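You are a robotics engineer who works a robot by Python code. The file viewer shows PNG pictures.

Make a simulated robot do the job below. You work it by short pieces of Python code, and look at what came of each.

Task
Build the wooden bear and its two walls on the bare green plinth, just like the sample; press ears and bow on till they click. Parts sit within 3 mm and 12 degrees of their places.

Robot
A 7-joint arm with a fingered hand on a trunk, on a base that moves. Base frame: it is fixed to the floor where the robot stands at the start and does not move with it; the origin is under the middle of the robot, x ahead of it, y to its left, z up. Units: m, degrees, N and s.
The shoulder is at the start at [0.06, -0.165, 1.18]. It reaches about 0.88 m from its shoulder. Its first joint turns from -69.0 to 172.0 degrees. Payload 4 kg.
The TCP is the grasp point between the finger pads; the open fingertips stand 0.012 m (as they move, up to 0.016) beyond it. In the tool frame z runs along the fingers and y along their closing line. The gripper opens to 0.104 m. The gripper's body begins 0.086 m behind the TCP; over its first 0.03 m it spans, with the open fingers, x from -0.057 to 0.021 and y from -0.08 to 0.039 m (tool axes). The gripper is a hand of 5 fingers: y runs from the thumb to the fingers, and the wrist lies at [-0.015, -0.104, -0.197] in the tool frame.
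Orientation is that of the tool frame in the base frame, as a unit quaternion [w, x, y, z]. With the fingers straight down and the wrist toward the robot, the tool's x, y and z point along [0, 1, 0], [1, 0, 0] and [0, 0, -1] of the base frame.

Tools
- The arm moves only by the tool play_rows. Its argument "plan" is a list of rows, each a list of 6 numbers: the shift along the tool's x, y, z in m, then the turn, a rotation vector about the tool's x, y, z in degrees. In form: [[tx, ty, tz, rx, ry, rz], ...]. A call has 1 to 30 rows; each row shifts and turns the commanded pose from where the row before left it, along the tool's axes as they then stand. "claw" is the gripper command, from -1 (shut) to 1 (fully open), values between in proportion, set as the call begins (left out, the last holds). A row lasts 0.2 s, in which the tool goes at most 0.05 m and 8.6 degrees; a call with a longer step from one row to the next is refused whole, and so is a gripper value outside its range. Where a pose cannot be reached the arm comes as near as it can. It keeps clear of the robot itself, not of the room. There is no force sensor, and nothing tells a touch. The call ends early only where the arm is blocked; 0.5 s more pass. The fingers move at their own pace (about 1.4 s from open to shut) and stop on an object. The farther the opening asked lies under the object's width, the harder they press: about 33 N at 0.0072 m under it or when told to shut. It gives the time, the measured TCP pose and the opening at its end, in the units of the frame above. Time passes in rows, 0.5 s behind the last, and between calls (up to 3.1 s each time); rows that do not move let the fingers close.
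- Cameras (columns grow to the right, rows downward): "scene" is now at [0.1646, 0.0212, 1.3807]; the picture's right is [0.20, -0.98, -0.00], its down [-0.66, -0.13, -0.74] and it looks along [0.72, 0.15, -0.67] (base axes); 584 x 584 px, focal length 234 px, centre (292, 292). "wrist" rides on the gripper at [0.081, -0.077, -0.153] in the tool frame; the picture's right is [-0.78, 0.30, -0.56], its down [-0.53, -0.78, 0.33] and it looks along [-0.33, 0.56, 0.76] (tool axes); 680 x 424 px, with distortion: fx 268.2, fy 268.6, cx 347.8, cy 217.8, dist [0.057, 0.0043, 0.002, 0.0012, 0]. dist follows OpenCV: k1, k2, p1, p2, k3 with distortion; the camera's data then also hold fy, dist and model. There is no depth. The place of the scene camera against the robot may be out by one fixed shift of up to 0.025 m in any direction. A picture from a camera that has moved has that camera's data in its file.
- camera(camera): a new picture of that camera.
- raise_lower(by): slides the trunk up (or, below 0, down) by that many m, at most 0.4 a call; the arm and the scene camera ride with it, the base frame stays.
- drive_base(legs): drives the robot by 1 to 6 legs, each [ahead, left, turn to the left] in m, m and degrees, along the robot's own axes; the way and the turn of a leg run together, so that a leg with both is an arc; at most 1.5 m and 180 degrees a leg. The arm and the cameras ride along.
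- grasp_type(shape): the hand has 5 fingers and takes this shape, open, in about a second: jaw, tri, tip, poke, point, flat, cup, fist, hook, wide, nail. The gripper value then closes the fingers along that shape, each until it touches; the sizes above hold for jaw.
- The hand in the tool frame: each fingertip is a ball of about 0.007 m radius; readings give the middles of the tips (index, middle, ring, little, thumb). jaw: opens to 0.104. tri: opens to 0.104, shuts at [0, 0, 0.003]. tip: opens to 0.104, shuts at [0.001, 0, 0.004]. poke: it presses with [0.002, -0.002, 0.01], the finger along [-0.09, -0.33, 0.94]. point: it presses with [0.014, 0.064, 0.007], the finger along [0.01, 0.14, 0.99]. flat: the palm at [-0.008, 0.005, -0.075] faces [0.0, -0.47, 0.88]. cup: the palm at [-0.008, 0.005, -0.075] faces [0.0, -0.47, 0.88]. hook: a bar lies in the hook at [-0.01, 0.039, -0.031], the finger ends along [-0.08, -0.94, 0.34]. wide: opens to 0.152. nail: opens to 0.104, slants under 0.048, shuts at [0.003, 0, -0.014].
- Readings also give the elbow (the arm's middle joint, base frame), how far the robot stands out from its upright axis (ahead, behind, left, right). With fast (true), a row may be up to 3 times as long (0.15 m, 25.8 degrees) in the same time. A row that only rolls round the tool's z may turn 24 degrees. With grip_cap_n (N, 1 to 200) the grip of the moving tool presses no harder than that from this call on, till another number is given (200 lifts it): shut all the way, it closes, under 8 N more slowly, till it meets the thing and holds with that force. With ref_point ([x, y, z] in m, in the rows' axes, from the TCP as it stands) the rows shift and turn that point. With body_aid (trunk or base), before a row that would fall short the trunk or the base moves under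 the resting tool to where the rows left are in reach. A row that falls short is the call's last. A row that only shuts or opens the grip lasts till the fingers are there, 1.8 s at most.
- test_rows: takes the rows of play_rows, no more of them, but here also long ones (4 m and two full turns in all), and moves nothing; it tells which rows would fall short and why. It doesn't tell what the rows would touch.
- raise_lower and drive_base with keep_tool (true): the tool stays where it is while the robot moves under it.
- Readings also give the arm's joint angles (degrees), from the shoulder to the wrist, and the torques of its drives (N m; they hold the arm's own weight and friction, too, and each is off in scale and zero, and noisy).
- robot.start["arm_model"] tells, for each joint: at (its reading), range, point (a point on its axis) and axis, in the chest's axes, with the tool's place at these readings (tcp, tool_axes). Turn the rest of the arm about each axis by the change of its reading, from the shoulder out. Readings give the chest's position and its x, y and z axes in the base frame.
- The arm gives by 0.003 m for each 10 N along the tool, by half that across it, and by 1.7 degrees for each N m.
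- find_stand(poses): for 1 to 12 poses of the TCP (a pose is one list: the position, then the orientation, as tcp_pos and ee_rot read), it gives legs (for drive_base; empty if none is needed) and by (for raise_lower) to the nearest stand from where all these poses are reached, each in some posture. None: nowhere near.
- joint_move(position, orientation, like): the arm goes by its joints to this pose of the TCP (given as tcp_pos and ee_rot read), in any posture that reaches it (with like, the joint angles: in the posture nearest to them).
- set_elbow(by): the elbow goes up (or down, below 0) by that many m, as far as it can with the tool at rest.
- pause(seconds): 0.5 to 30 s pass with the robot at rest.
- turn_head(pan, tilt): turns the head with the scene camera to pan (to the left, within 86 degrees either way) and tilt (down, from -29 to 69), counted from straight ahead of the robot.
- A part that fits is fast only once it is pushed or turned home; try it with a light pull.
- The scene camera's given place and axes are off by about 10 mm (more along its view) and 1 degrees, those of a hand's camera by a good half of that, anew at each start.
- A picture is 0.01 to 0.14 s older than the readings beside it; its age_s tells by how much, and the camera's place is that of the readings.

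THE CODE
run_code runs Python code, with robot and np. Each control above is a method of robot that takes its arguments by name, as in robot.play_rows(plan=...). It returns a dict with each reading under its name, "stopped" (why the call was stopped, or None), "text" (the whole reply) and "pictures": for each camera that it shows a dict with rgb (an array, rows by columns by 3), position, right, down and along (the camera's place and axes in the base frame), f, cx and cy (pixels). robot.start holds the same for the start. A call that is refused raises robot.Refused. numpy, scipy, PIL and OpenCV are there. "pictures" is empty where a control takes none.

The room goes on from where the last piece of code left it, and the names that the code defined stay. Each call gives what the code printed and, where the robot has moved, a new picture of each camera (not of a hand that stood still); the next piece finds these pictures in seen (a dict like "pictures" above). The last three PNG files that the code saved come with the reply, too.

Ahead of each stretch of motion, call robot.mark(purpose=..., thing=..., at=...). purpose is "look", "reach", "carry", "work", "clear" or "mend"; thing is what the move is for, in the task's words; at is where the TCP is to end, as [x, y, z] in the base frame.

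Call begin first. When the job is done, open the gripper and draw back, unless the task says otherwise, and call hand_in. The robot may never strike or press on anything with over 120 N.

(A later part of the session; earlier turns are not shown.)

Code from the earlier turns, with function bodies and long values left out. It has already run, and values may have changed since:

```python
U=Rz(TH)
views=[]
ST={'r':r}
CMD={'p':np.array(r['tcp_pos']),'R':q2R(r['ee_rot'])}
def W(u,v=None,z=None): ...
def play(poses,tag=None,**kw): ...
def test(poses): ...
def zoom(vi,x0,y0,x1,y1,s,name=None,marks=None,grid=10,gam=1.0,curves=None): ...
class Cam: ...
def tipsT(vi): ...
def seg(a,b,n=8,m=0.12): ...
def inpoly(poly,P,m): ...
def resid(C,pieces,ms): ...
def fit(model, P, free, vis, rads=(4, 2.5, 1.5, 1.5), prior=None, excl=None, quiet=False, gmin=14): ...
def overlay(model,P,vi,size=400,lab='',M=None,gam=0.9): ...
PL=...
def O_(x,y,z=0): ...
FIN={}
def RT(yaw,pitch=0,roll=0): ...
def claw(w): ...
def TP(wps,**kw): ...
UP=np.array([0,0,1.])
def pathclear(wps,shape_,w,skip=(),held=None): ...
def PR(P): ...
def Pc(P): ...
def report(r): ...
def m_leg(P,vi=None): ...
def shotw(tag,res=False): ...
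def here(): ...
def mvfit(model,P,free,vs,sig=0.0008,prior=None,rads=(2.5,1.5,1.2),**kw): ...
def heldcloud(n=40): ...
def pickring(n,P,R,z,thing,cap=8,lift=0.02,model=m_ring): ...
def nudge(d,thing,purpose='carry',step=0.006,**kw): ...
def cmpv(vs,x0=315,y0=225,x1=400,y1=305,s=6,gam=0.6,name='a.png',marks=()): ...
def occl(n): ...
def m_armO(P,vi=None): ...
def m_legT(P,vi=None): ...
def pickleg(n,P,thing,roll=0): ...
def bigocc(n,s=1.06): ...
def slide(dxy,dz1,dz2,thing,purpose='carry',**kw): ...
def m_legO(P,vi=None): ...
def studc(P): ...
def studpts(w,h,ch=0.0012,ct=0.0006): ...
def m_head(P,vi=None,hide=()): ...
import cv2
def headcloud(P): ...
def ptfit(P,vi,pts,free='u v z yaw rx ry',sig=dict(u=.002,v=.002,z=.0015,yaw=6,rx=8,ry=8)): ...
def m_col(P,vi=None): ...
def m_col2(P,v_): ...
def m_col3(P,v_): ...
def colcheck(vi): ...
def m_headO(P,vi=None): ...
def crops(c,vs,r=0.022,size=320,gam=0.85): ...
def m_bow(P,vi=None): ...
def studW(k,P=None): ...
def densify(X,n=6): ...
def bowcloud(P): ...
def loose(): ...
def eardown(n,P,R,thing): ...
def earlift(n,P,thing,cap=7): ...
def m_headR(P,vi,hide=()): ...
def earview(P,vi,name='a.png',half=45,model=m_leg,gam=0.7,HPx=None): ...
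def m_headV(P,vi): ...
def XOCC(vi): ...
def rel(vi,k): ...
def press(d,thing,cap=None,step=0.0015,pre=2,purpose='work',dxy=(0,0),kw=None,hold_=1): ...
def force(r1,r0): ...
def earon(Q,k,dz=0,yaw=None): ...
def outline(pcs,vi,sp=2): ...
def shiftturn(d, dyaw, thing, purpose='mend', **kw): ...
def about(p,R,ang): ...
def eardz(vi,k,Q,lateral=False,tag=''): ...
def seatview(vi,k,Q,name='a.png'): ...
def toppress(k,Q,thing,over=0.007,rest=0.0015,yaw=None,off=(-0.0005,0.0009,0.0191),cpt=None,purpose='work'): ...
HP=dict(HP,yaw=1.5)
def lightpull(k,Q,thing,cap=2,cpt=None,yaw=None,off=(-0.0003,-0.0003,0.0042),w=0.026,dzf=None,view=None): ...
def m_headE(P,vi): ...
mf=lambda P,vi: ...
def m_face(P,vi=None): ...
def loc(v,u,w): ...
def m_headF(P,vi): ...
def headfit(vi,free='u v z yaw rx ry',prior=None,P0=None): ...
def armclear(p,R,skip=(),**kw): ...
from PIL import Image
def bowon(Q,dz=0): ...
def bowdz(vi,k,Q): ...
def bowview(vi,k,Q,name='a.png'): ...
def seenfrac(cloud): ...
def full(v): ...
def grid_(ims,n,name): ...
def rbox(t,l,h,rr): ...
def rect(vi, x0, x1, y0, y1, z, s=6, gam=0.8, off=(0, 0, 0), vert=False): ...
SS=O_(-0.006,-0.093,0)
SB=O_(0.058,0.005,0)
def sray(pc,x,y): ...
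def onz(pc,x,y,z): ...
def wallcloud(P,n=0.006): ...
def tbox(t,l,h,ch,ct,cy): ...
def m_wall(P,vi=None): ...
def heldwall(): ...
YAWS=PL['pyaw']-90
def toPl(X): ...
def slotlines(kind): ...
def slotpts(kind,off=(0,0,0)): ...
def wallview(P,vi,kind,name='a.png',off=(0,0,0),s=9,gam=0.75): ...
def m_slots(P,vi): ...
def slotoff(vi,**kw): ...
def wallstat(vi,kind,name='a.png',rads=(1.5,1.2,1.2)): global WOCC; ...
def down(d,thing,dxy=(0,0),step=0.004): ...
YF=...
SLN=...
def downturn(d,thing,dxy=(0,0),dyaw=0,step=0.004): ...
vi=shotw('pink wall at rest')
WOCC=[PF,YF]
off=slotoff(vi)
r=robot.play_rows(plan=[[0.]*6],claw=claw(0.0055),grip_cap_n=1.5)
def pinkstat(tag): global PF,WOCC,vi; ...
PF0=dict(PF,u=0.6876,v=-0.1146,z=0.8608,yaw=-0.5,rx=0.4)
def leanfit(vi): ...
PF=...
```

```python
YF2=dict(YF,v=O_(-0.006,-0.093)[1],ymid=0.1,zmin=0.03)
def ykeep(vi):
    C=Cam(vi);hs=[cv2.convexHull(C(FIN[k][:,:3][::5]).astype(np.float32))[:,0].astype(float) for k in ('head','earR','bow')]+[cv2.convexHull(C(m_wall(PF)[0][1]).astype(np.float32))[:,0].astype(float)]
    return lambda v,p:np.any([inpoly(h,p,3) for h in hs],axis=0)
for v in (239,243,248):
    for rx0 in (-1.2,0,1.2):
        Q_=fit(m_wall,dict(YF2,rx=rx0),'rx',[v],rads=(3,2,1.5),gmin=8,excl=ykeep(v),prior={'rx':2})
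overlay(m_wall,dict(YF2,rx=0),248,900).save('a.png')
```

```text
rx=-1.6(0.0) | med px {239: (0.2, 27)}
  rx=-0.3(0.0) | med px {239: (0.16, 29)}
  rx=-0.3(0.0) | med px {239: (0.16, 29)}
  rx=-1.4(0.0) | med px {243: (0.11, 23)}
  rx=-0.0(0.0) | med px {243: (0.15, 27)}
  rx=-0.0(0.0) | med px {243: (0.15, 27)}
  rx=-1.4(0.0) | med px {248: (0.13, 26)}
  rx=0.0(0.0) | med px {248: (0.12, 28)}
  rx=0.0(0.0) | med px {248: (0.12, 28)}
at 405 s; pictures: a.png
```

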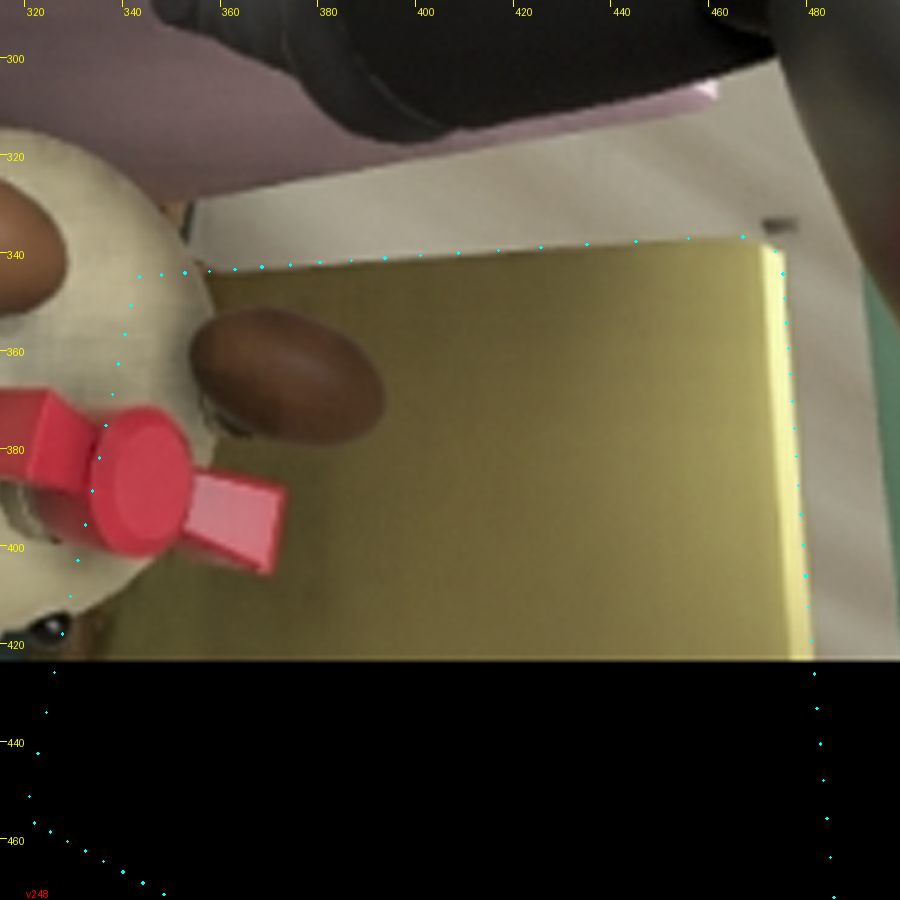

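```python
p0,R0=here()
L=[(W(p0+[-0.0028*t,0,0]),U@R0) for t in (0.3,0.6,0.85,1.0)]
robot.mark(purpose='mend',thing='pink wall',at=[float(x) for x in L[-1][0]]);play(L);vi=shotw('pink wall plumbed')
WOCC=[PF,YF];off=slotoff(vi)
def leanfit(vi,off=(0,0,0)):
    # the top face is the brightest band: use both of its long edges
    def mm(P,v):
        X=m_wall(P)[0][1];return [('line',seg(X[15],X[12],24,0.04),dict(top=1)),('line',seg(X[14],X[13],24,0.04),dict(top=1))]
    best=None
    for ry in (-1.4,-0.7,0,0.7,1.4):
        Q_=fit(mm,dict(PF0,u=PF0['u']+off[0],ry=ry),'ry',[vi],rads=(2,1.5,1.2),gmin=8,quiet=True,prior={'ry':2});rr_=resid(Cam(vi),mm(Q_,vi),fit.M[vi]);sc=(np.abs(rr_)<0.5).sum()
        if best is None or sc>best[0]: best=(sc,Q_)
    Q_=best[1];print(vi,'inliers',best[0],'top',(toPl(Pc(Q_)+PR(Q_)@[0,0,0.175]-off)*1000).round(1),(((tipsT(vi)[[0,1,4]]-Pc(Q_))@PR(Q_))*1000).round(1)[:,0]);return Q_
for v in (243,247,248): leanfit(v)
PF=leanfit(vi,off*[1,0,0]);overlay(m_wall,PF,vi,900).save('a.png')
```

```text
t 406.8 w 0.0054 q [93.5, 56.7, -97.5, 133.1, -131.9, 79.2, -93.3]
v249    pose [ 0.6879 -0.1146  1.0187] [-3.5  3.1  1.6] err mm [-0.   0.8 -1.2] K 0.26 DV [-0.3 -0.2 -0.2]
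  du=-0.1(0.2) dv=-0.0(0.1) dz=-0.0(0.4) | med px {249: (0.08, 27)}
243 inliers 28 top [ 58.3   6.  174.2] [ 7.3  8.1 -8.2]
247 inliers 27 top [ 53.7   6.  174.1] [ 30.9  30.  -18. ]
248 inliers 27 top [ 61.4   6.1 174.1] [10.5  9.5 -9.9]
249 inliers 27 top [ 57.6   6.  174.2] [10.1 10.2 -9.1]
at 407 s; pictures: scene, wrist, a.png
```

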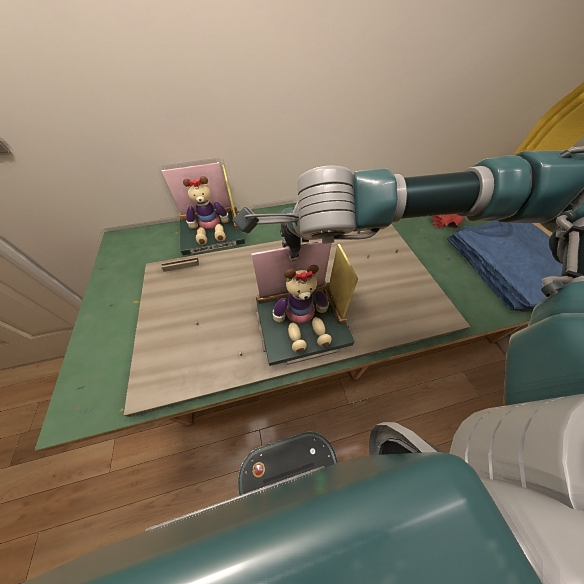

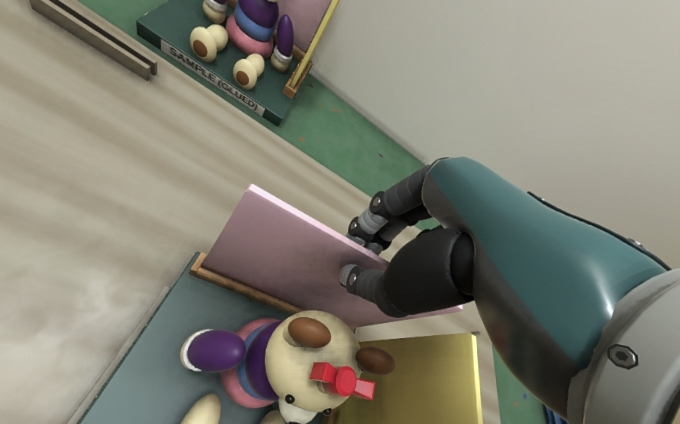

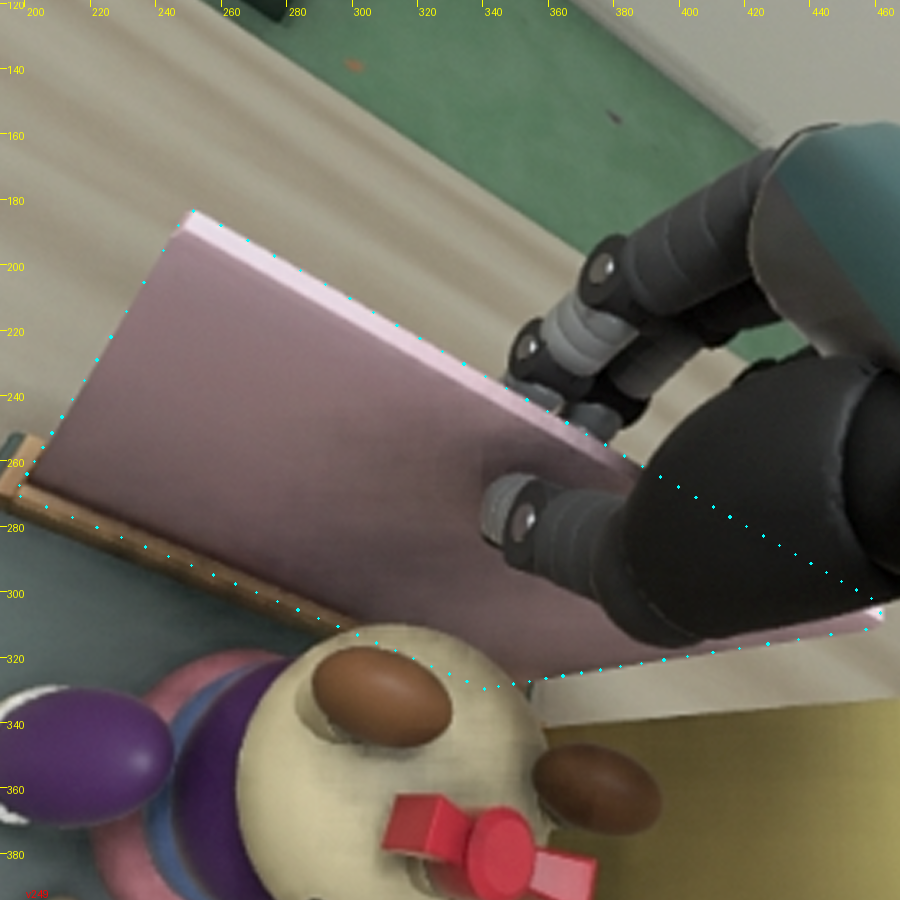

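```python
robot.mark(purpose='clear',thing='pink wall',at=[float(x) for x in CMD['p']])
r=robot.play_rows(plan=[[0.]*6],claw=claw(0.036));ST['r']=r;report(r);vi=shotw('pink wall let go')
off=slotoff(vi);PF=leanfit(vi,off*[1,0,0]);overlay(m_wall,PF,vi,900).save('a.png')
```

```text
t 408.2 w 0.035 q [93.5, 56.7, -97.5, 133.1, -131.9, 79.2, -93.3]
v250    pose [ 0.688  -0.1145  1.0186] [-3.5  3.1  1.7] err mm [ 0.1  0.7 -1. ] K 0 DV [-0.2 -0.1 -0.1]
  du=-0.0(0.2) dv=0.0(0.1) dz=-0.0(0.4) | med px {250: (0.14, 28)}
250 inliers 14 top [ 61.7   6.1 174.1] [ 22.5  21.1 -29.1]
at 408 s; pictures: scene, wrist, a.png
```

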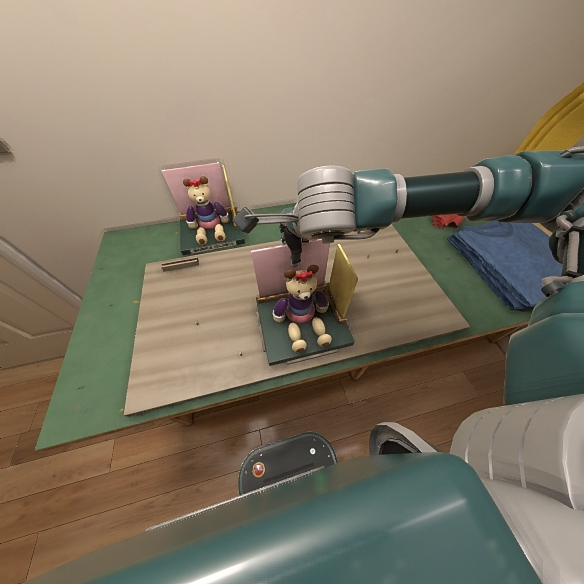

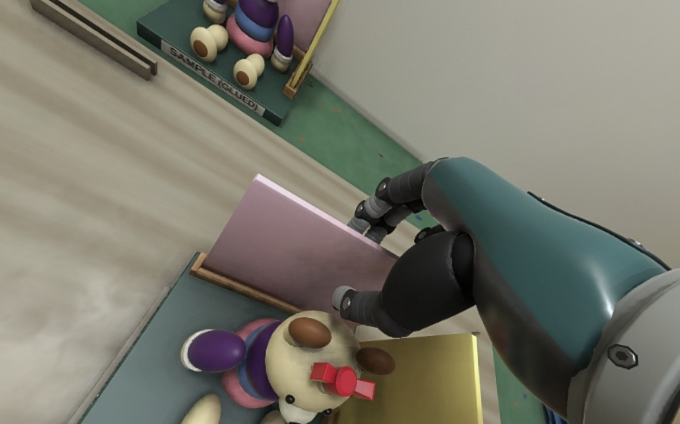

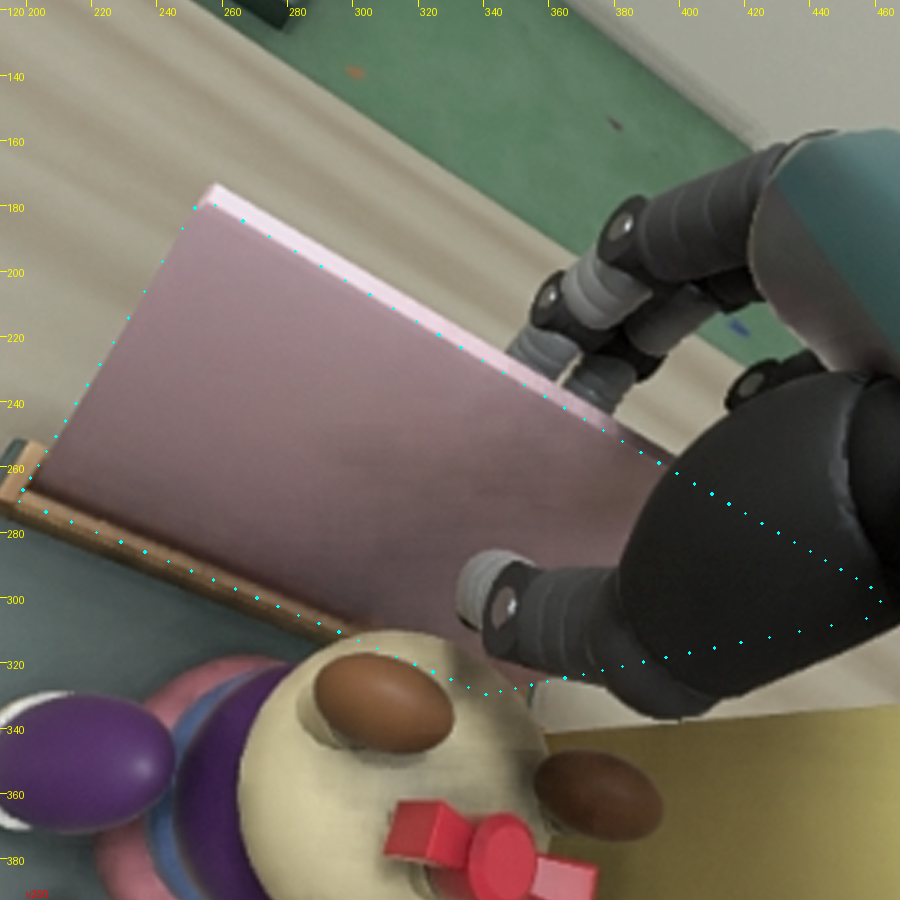

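```python
robot.mark(purpose='mend',thing='pink wall',at=[float(x) for x in CMD['p']])
r=robot.play_rows(plan=[[0.]*6],claw=claw(0.0085),grip_cap_n=1.5);ST['r']=r;report(r);vi=shotw('pink wall caged')
def leanfit(vi,off=(0,0,0)):
    def mm(P,v):
        X=m_wall(P)[0][1];return [('line',seg(X[15],X[12],24,0.04),dict(top=1)),('line',seg(X[14],X[13],24,0.04),dict(top=1))]
    best=None
    for ry in np.arange(-2.8,3.6,0.7):
        Q_=fit(mm,dict(PF0,u=PF0['u']+off[0],ry=ry),'ry',[vi],rads=(2,1.5,1.2),gmin=8,quiet=True,prior={'ry':2});rr_=resid(Cam(vi),mm(Q_,vi),fit.M[vi]);sc=(np.abs(rr_)<0.5).sum()
        if best is None or sc>best[0]: best=(sc,Q_)
    Q_=best[1];print(vi,'inliers',best[0],'top',(toPl(Pc(Q_)+PR(Q_)@[0,0,0.175]-off)*1000).round(2),(((tipsT(vi)[[0,1,4]]-Pc(Q_))@PR(Q_))*1000).round(1)[:,0]);return Q_
leanfit(250);PF=leanfit(vi)
for i in range(2):
    r=robot.pause(seconds=0.7);ST['r']=r;vi=shotw('pink wall settling');PF=leanfit(vi)
overlay(m_wall,PF,vi,900).save('a.png')
```

```text
t 409.5 w 0.0086 q [93.5, 56.7, -97.5, 133.1, -131.9, 79.2, -93.3]
v251    pose [ 0.6881 -0.1145  1.0187] [-3.5  3.2  1.7] err mm [ 0.2  0.6 -0.9] K 0 DV [-0.2 -0.1 -0.1]
250 inliers 29 top [ 65.79   6.12 173.96] [ 18.8  17.4 -32.7]
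251 inliers 28 top [ 58.32   6.03 174.16] [ 12.8  10.7 -11.4]
v252    pose [ 0.6881 -0.1145  1.0187] [-3.5  3.1  1.7] err mm [ 0.2  0.6 -1. ] K 0 DV [-0.2 -0.1 -0.1]
252 inliers 28 top [ 55.67   6.   174.15] [ 13.9  13.  -10.4]
v253    pose [ 0.6881 -0.1145  1.0187] [-3.5  3.1  1.7] err mm [ 0.2  0.6 -0.9] K 0 DV [-0.2 -0.1 -0.1]
253 inliers 28 top [ 55.41   6.   174.15] [ 14.1  13.2 -10.2]
at 411 s; pictures: scene, wrist, a.png
```

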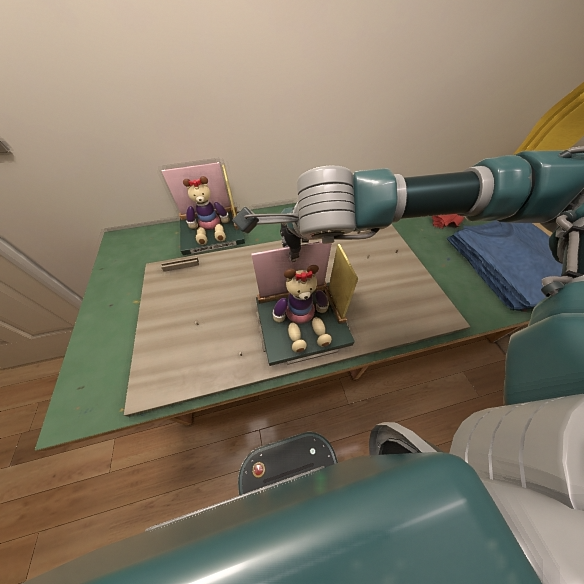

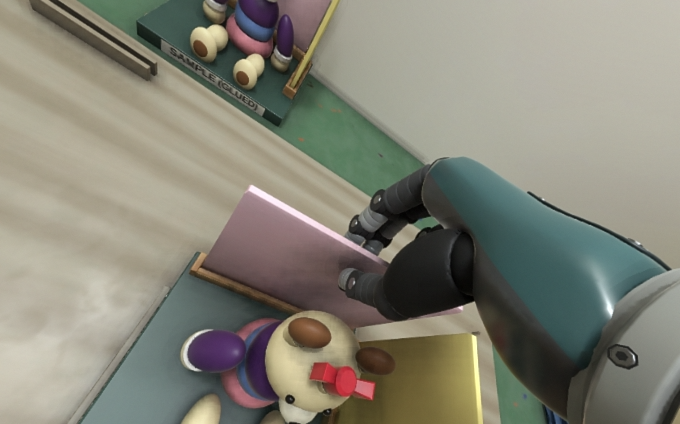

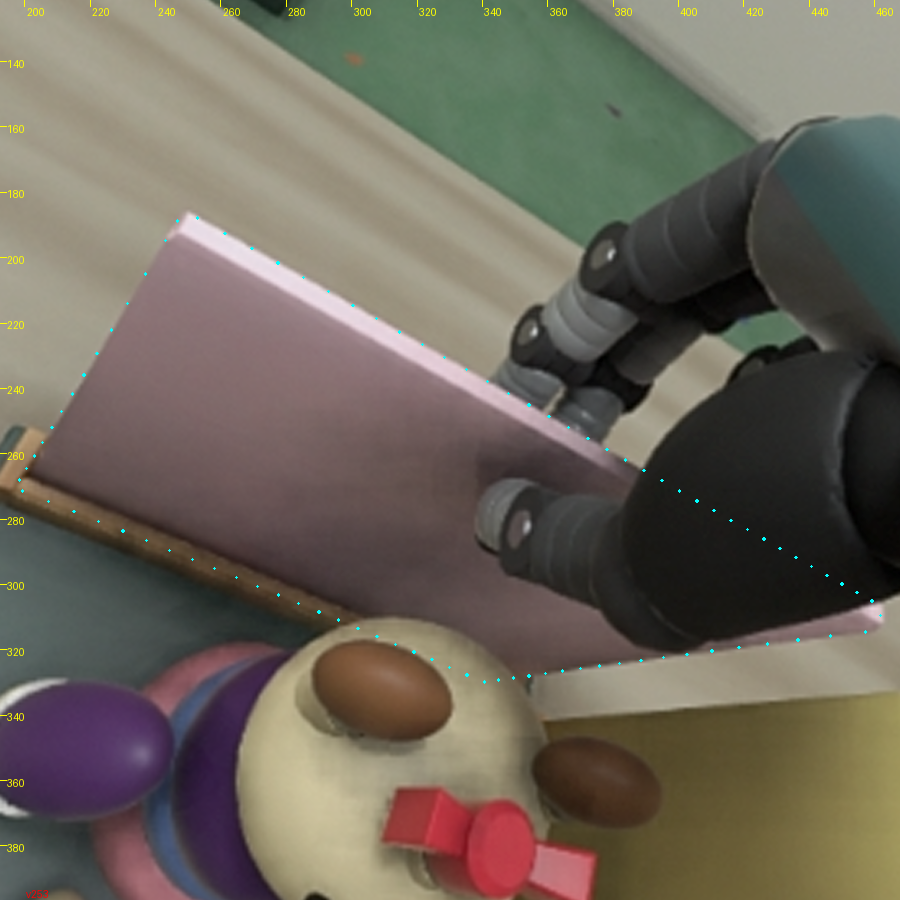

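```python
for dt in (0.5,0.9,1.7):
    r=robot.pause(seconds=dt);ST['r']=r;vi=shotw('pink wall settling');PF=leanfit(vi)
ims=[]
for v in (247,249,251,253,vi):
    ims.append(zoom(v,325,225,385,295,7,gam=0.8))
grid_(ims,3,'a.png')
```

```text
v254    pose [ 0.6881 -0.1145  1.0187] [-3.5  3.1  1.7] err mm [ 0.2  0.6 -0.9] K 0 DV [-0.2 -0.1 -0.1]
254 inliers 28 top [ 57.59   6.02 174.16] [ 12.2  11.3 -12.1]
v255    pose [ 0.6881 -0.1145  1.0187] [-3.5  3.1  1.7] err mm [ 0.1  0.6 -0.9] K 0 DV [-0.2 -0.1 -0.1]
255 inliers 28 top [ 57.57   6.02 174.16] [ 12.2  11.3 -12.1]
v256    pose [ 0.6881 -0.1145  1.0187] [-3.5  3.1  1.7] err mm [ 0.2  0.6 -0.9] K 0 DV [-0.2 -0.1 -0.1]
256 inliers 28 top [ 57.61   6.02 174.16] [ 12.2  11.3 -12.1]
at 415 s; pictures: scene, wrist, a.png
```

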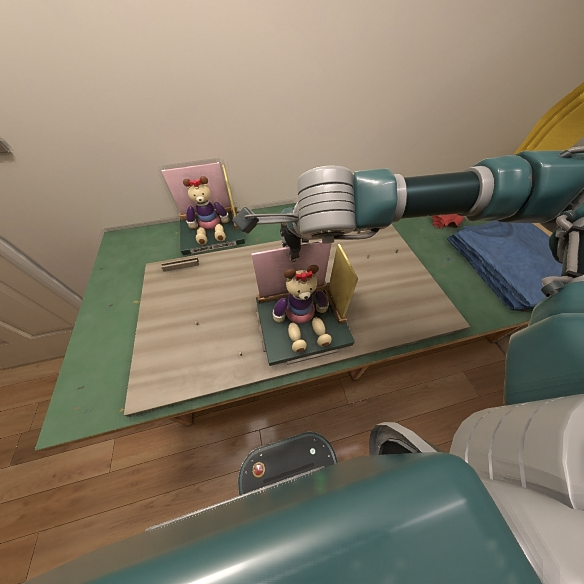

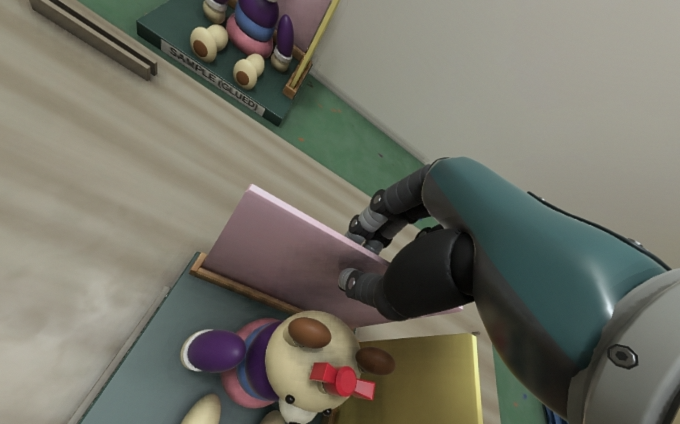

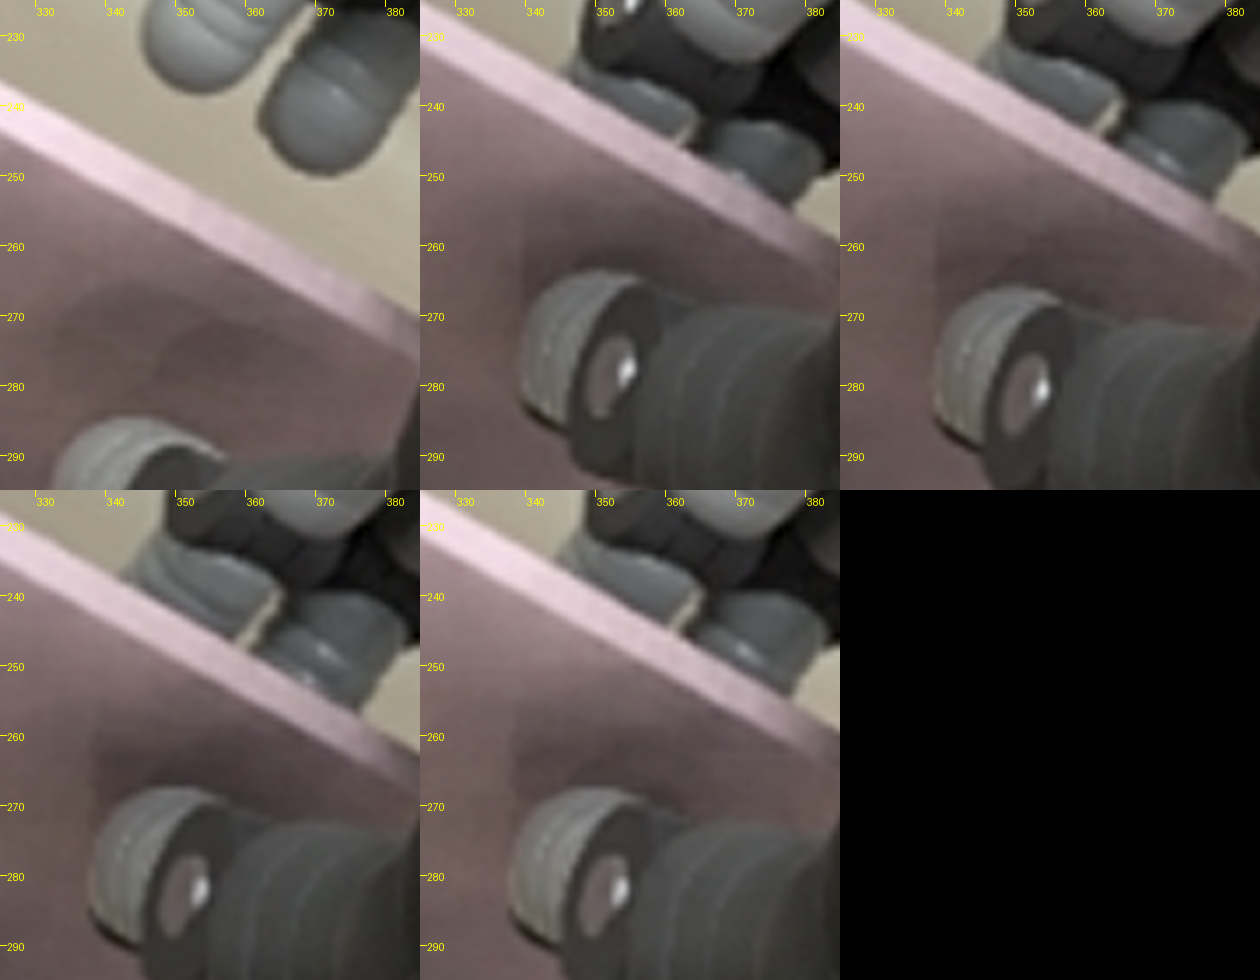

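```python
FIN['pwall']=wallcloud(PF)
p0,R0=here()
pe=np.array([0.66,-0.30,1.16]);Re=RT(-10,0,0)
wps=[(p0+UP*0.03,R0),(p0+[0,-0.004,0.07],R0),(np.array([0.678,-0.19,1.135]),RT(-6,1,0)),(pe,Re)]
cl=pathclear(wps,'tri',0.045,[]);print(armclear(pe,Re))
L=[(W(p0),U@R0)]*2+TP(wps,step=0.03);t_=test(L);assert 'every row' in t_['text'] and cl>0.01
robot.mark(purpose='clear',thing='pink wall',at=[float(x) for x in W(pe)])
r=play(L,claw=claw(0.05),grip_cap_n=200);vi=shotw('drawn back')
```

```text
clearance (np.float64(0.0116), 'earL', array([ 0.688, -0.115,  1.024]))
(np.float64(18.5), 'elbow', array([ 0.35, -0.5 ,  1.22]), 'wrist', array([ 0.56, -0.3 ,  1.36]), 'forearm clear', np.float64(0.265))
every row is in reach
fingertips at the last pose, as now bent (base frame): [[0.733, 0.018, 1.155], [0.739, 0.001, 1.155], [0.724, -0.019, 1.214], [0.726, -0.03, 1.22], [0.712, 0.004, 1.156]]
t 418.4 w 0.0488 q [108.1, 83.8, -83.1, 126.4, -103.2, 86.2, -127.8]
v257    pose [ 0.6592 -0.2992  1.1592] [-9.9  0.2  0.3] err mm [-0.8  0.8 -0.8] K 0.23 DV [0. 0. 0.]
at 418 s; pictures: scene, wrist
```

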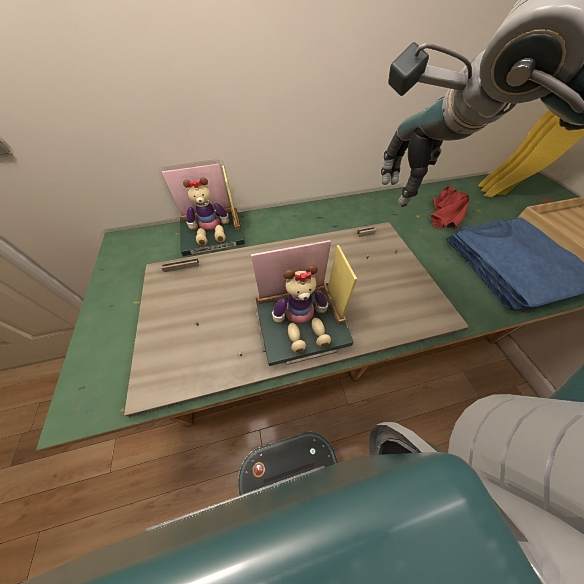

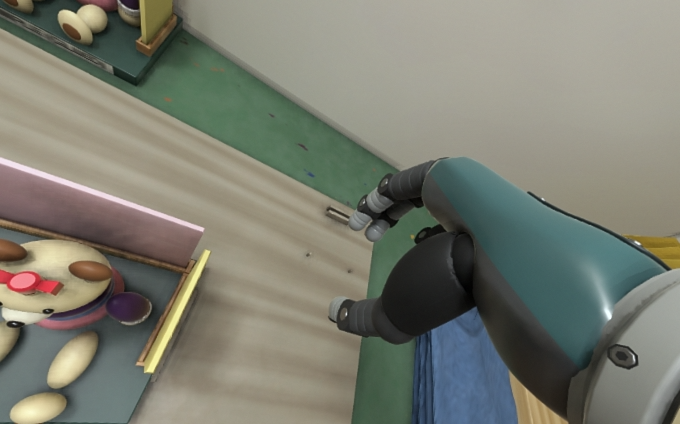

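```python
WOCC=[PF,YF];SLN_B=list(SLN)
Pn=dict(PF0,u=SB[0],v=SB[1],z=SB[2],yaw=PL['pyaw'],rx=0,ry=0);Yn=dict(YF,u=SS[0],v=SS[1],z=SS[2],yaw=YAWS,rx=0,ry=0)
mk=[(outline(m_wall(Pn),vi,1),'cyan'),(outline(m_wall(Yn),vi,1),'cyan')]
def dense(P):
    X=m_wall(P)[0][1];return Cam(vi)(np.concatenate([seg(X[12+i],X[12+(i+1)%4],30 if i%2 else 3,0) for i in range(4)]))
HPn=dict(HP)
mk=[(dense(Pn),'blue'),(dense(Yn),'blue')]+[(outline(m_leg(earon(HPn,k)),vi),'cyan') for k in 'R']+[(outline(m_bow(bowon(HPn)),vi),'cyan')]
zoom(vi,0,150,230,424,4.5,'a.png',marks=mk,gam=0.85)
def topfit(P0,key):
    def mm(P,v):
        X=m_wall(P)[0][1];return [('line',seg(X[15],X[12],30,0.04),dict(top=1)),('line',seg(X[14],X[13],30,0.04),dict(top=1))]
    return fit(mm,P0,key,[vi],rads=(2,1.5,1.2),gmin=8,prior={key:2})
Pq=topfit(Pn,'ry');Yq=topfit(Yn,'rx')
r=robot.camera(camera='scene');im=r['pictures']['scene']['rgb']
grid_([zoom(im,150,150,260,260,6,grid=0,gam=0.85),zoom(im,240,232,380,372,660/140,grid=0,gam=0.85).resize((660,660))],2,'b.png')
```

```text
ry=-0.0(0.0) | med px {257: (0.11, 45)}
  rx=-0.2(0.0) | med px {257: (0.33, 60)}
at 418 s; pictures: a.png, b.png
```

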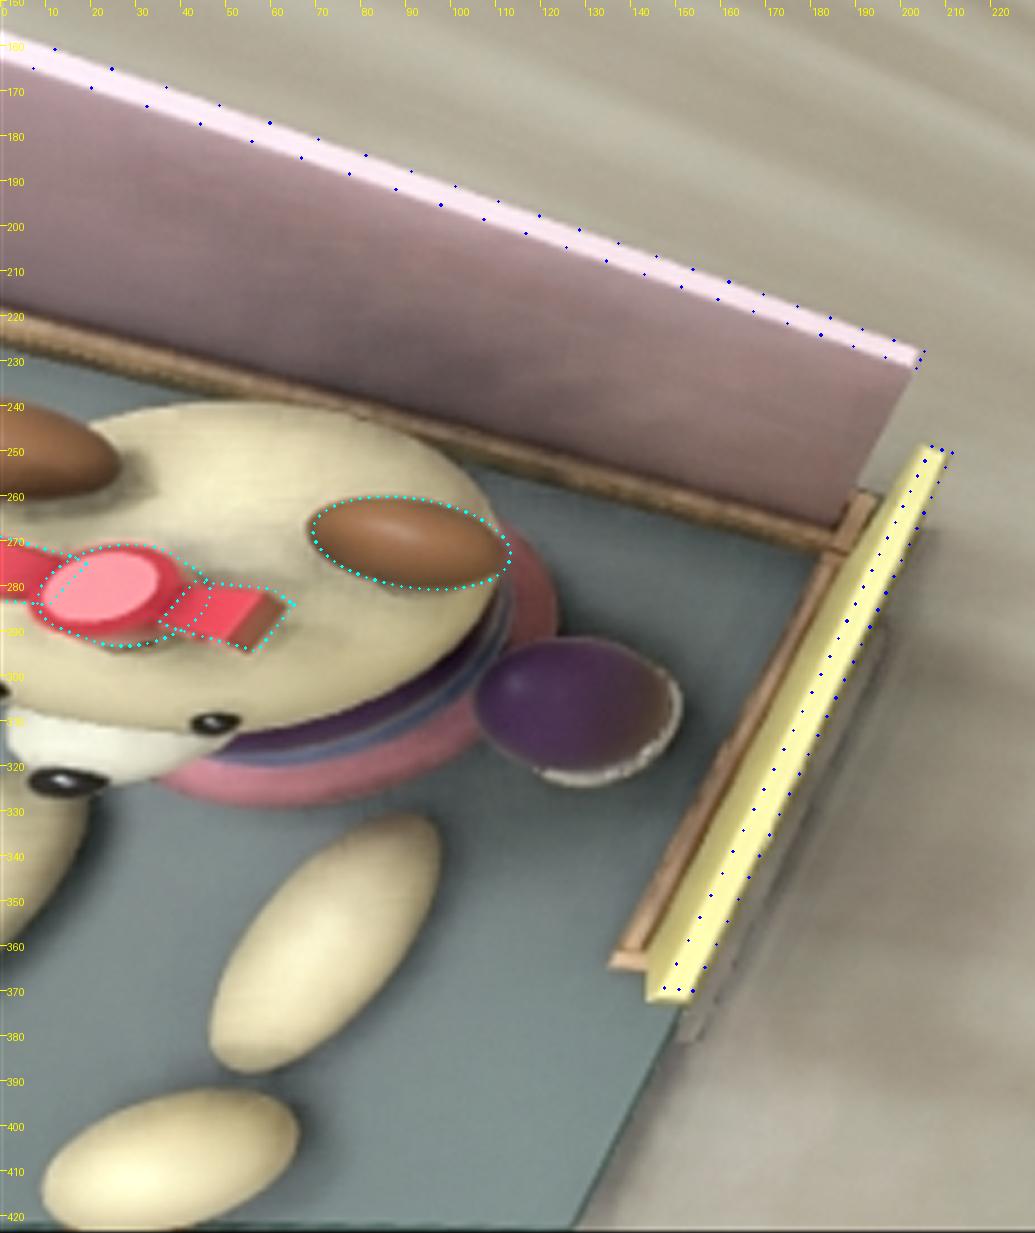

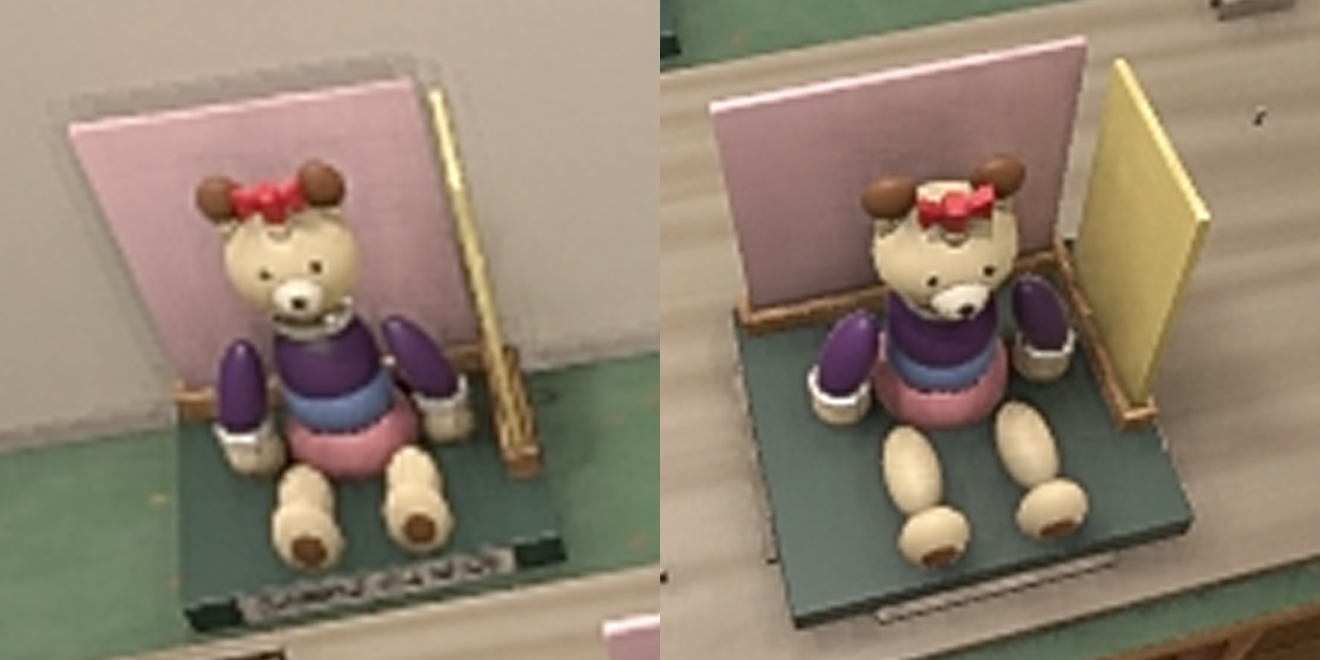

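```python
robot.mark(purpose='clear',thing='pink wall',at=[float(x) for x in CMD['p']])
r=robot.play_rows(plan=[[0.]*6],claw=1);ST['r']=r;report(r);vlast=shotw('hand open')
HID={'L','R','B'};PLACED=[(m_leg(earon(HP,k))[0][0],m_leg(earon(HP,k))[0][1],{}) for k in 'LR']+[(p[0],p[1],{}) for p in m_bow(bowon(HP))]
Q=headfit(256,prior={'z':0.002,'u':0.002,'v':0.002,'yaw':3,'rx':1,'ry':1})
for k in 'LR': eardz(256,k,Q)
bowdz(256,'B',Q)
vi=vlast;Pq=topfit(Pn,'ry');Yq=topfit(Yn,'rx')
mk=[(outline(m_leg(earon(Q,k)),256),'cyan') for k in 'LR']+[(outline(m_bow(bowon(Q)),256),'cyan')]
zoom(256,170,290,410,424,5,'a.png',marks=mk,gam=0.85)
s0=Image.fromarray(robot.start['pictures']['scene']['rgb']).resize((800,800));s1=Image.fromarray(robot.camera(camera='scene')['pictures']['scene']['rgb']).resize((800,800));grid_([s0,s1],2,'b.png')
```

```text
t 419.8 w 0.1017 q [108.1, 83.8, -83.1, 126.5, -103.3, 86.3, -127.8]
v258    pose [ 0.6593 -0.2985  1.159 ] [-9.9  0.2  0.2] err mm [-0.5  1.3 -0.9] K 0 DV [0. 0. 0.]
  u=629.6(0.0) v=-120.6(0.1) z=980.3(0.2) yaw=-1.4(0.1) rx=0.2(0.1) ry=-0.0(0.1) | med px {256: (0.14, 173)}
  dz=0.5(0.3) du=-0.1(0.1) dv=0.1(0.1) yaw=-1.8(0.4) | med px {256: (0.05, 47)}
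  dz=-0.1(0.3) du=0.1(0.1) dv=-0.1(0.2) yaw=0.2(0.9) | med px {256: (0.08, 44)}
  dz=-0.1(0.3) du=-0.1(0.0) dv=-0.1(0.2) yaw=-1.7(0.2) | med px {256: (0.19, 67)}
  ry=-0.1(0.0) | med px {258: (0.11, 45)}
  rx=-0.3(0.0) | med px {258: (0.31, 60)}
at 420 s; pictures: scene, wrist, a.png, b.png
```

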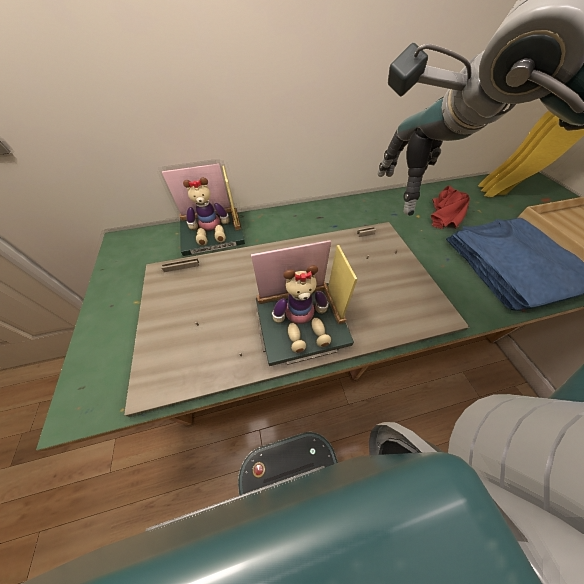

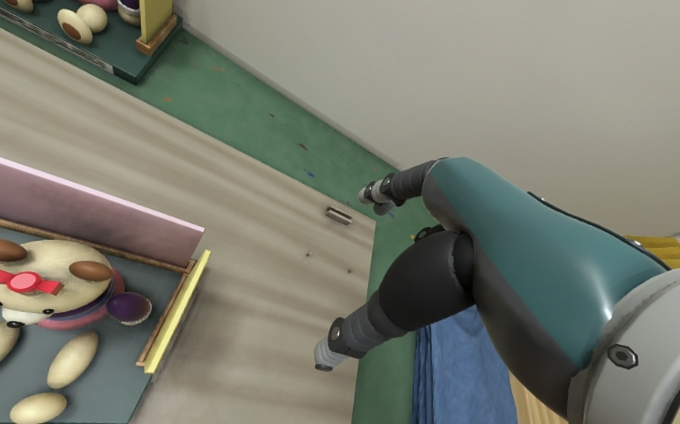

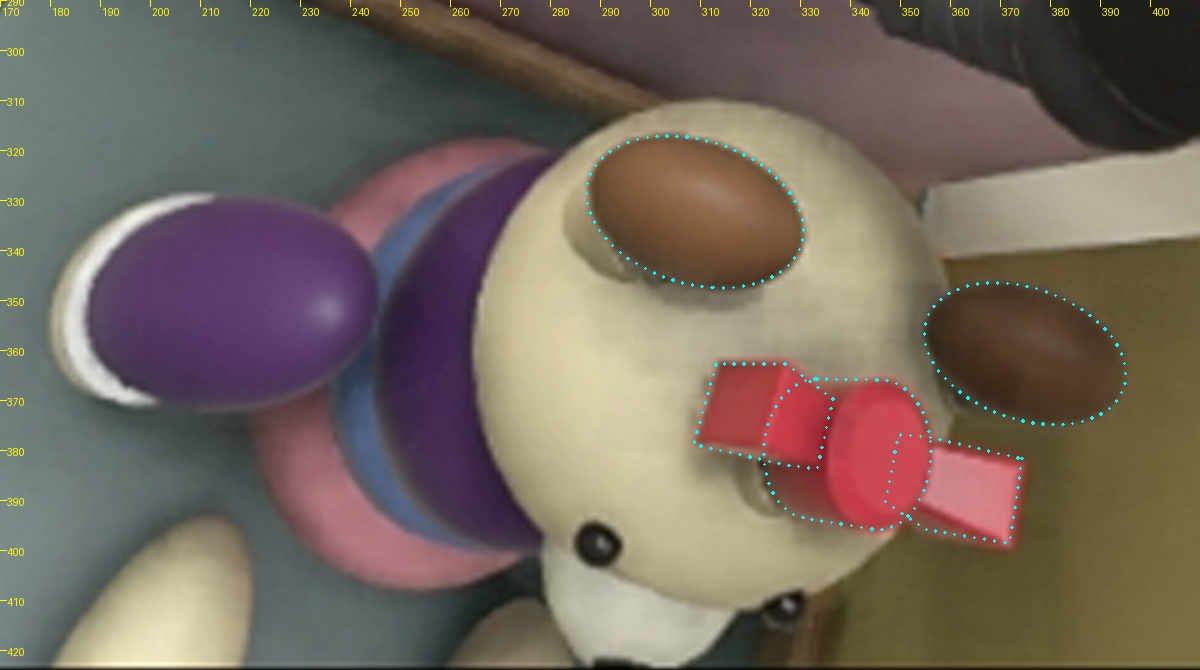

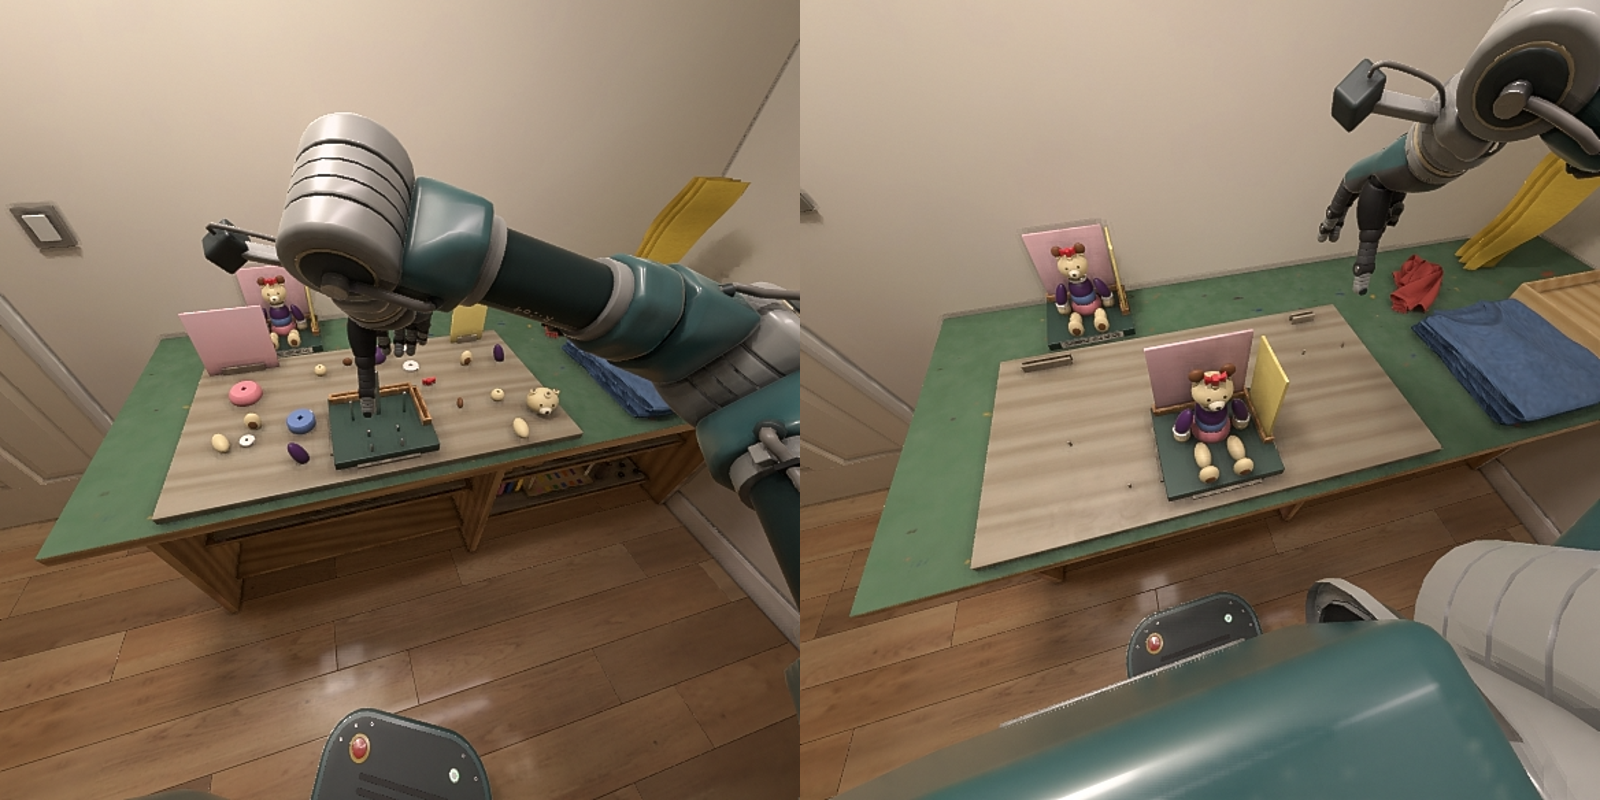

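Request:
hand_in()

```text
Handed in.
```

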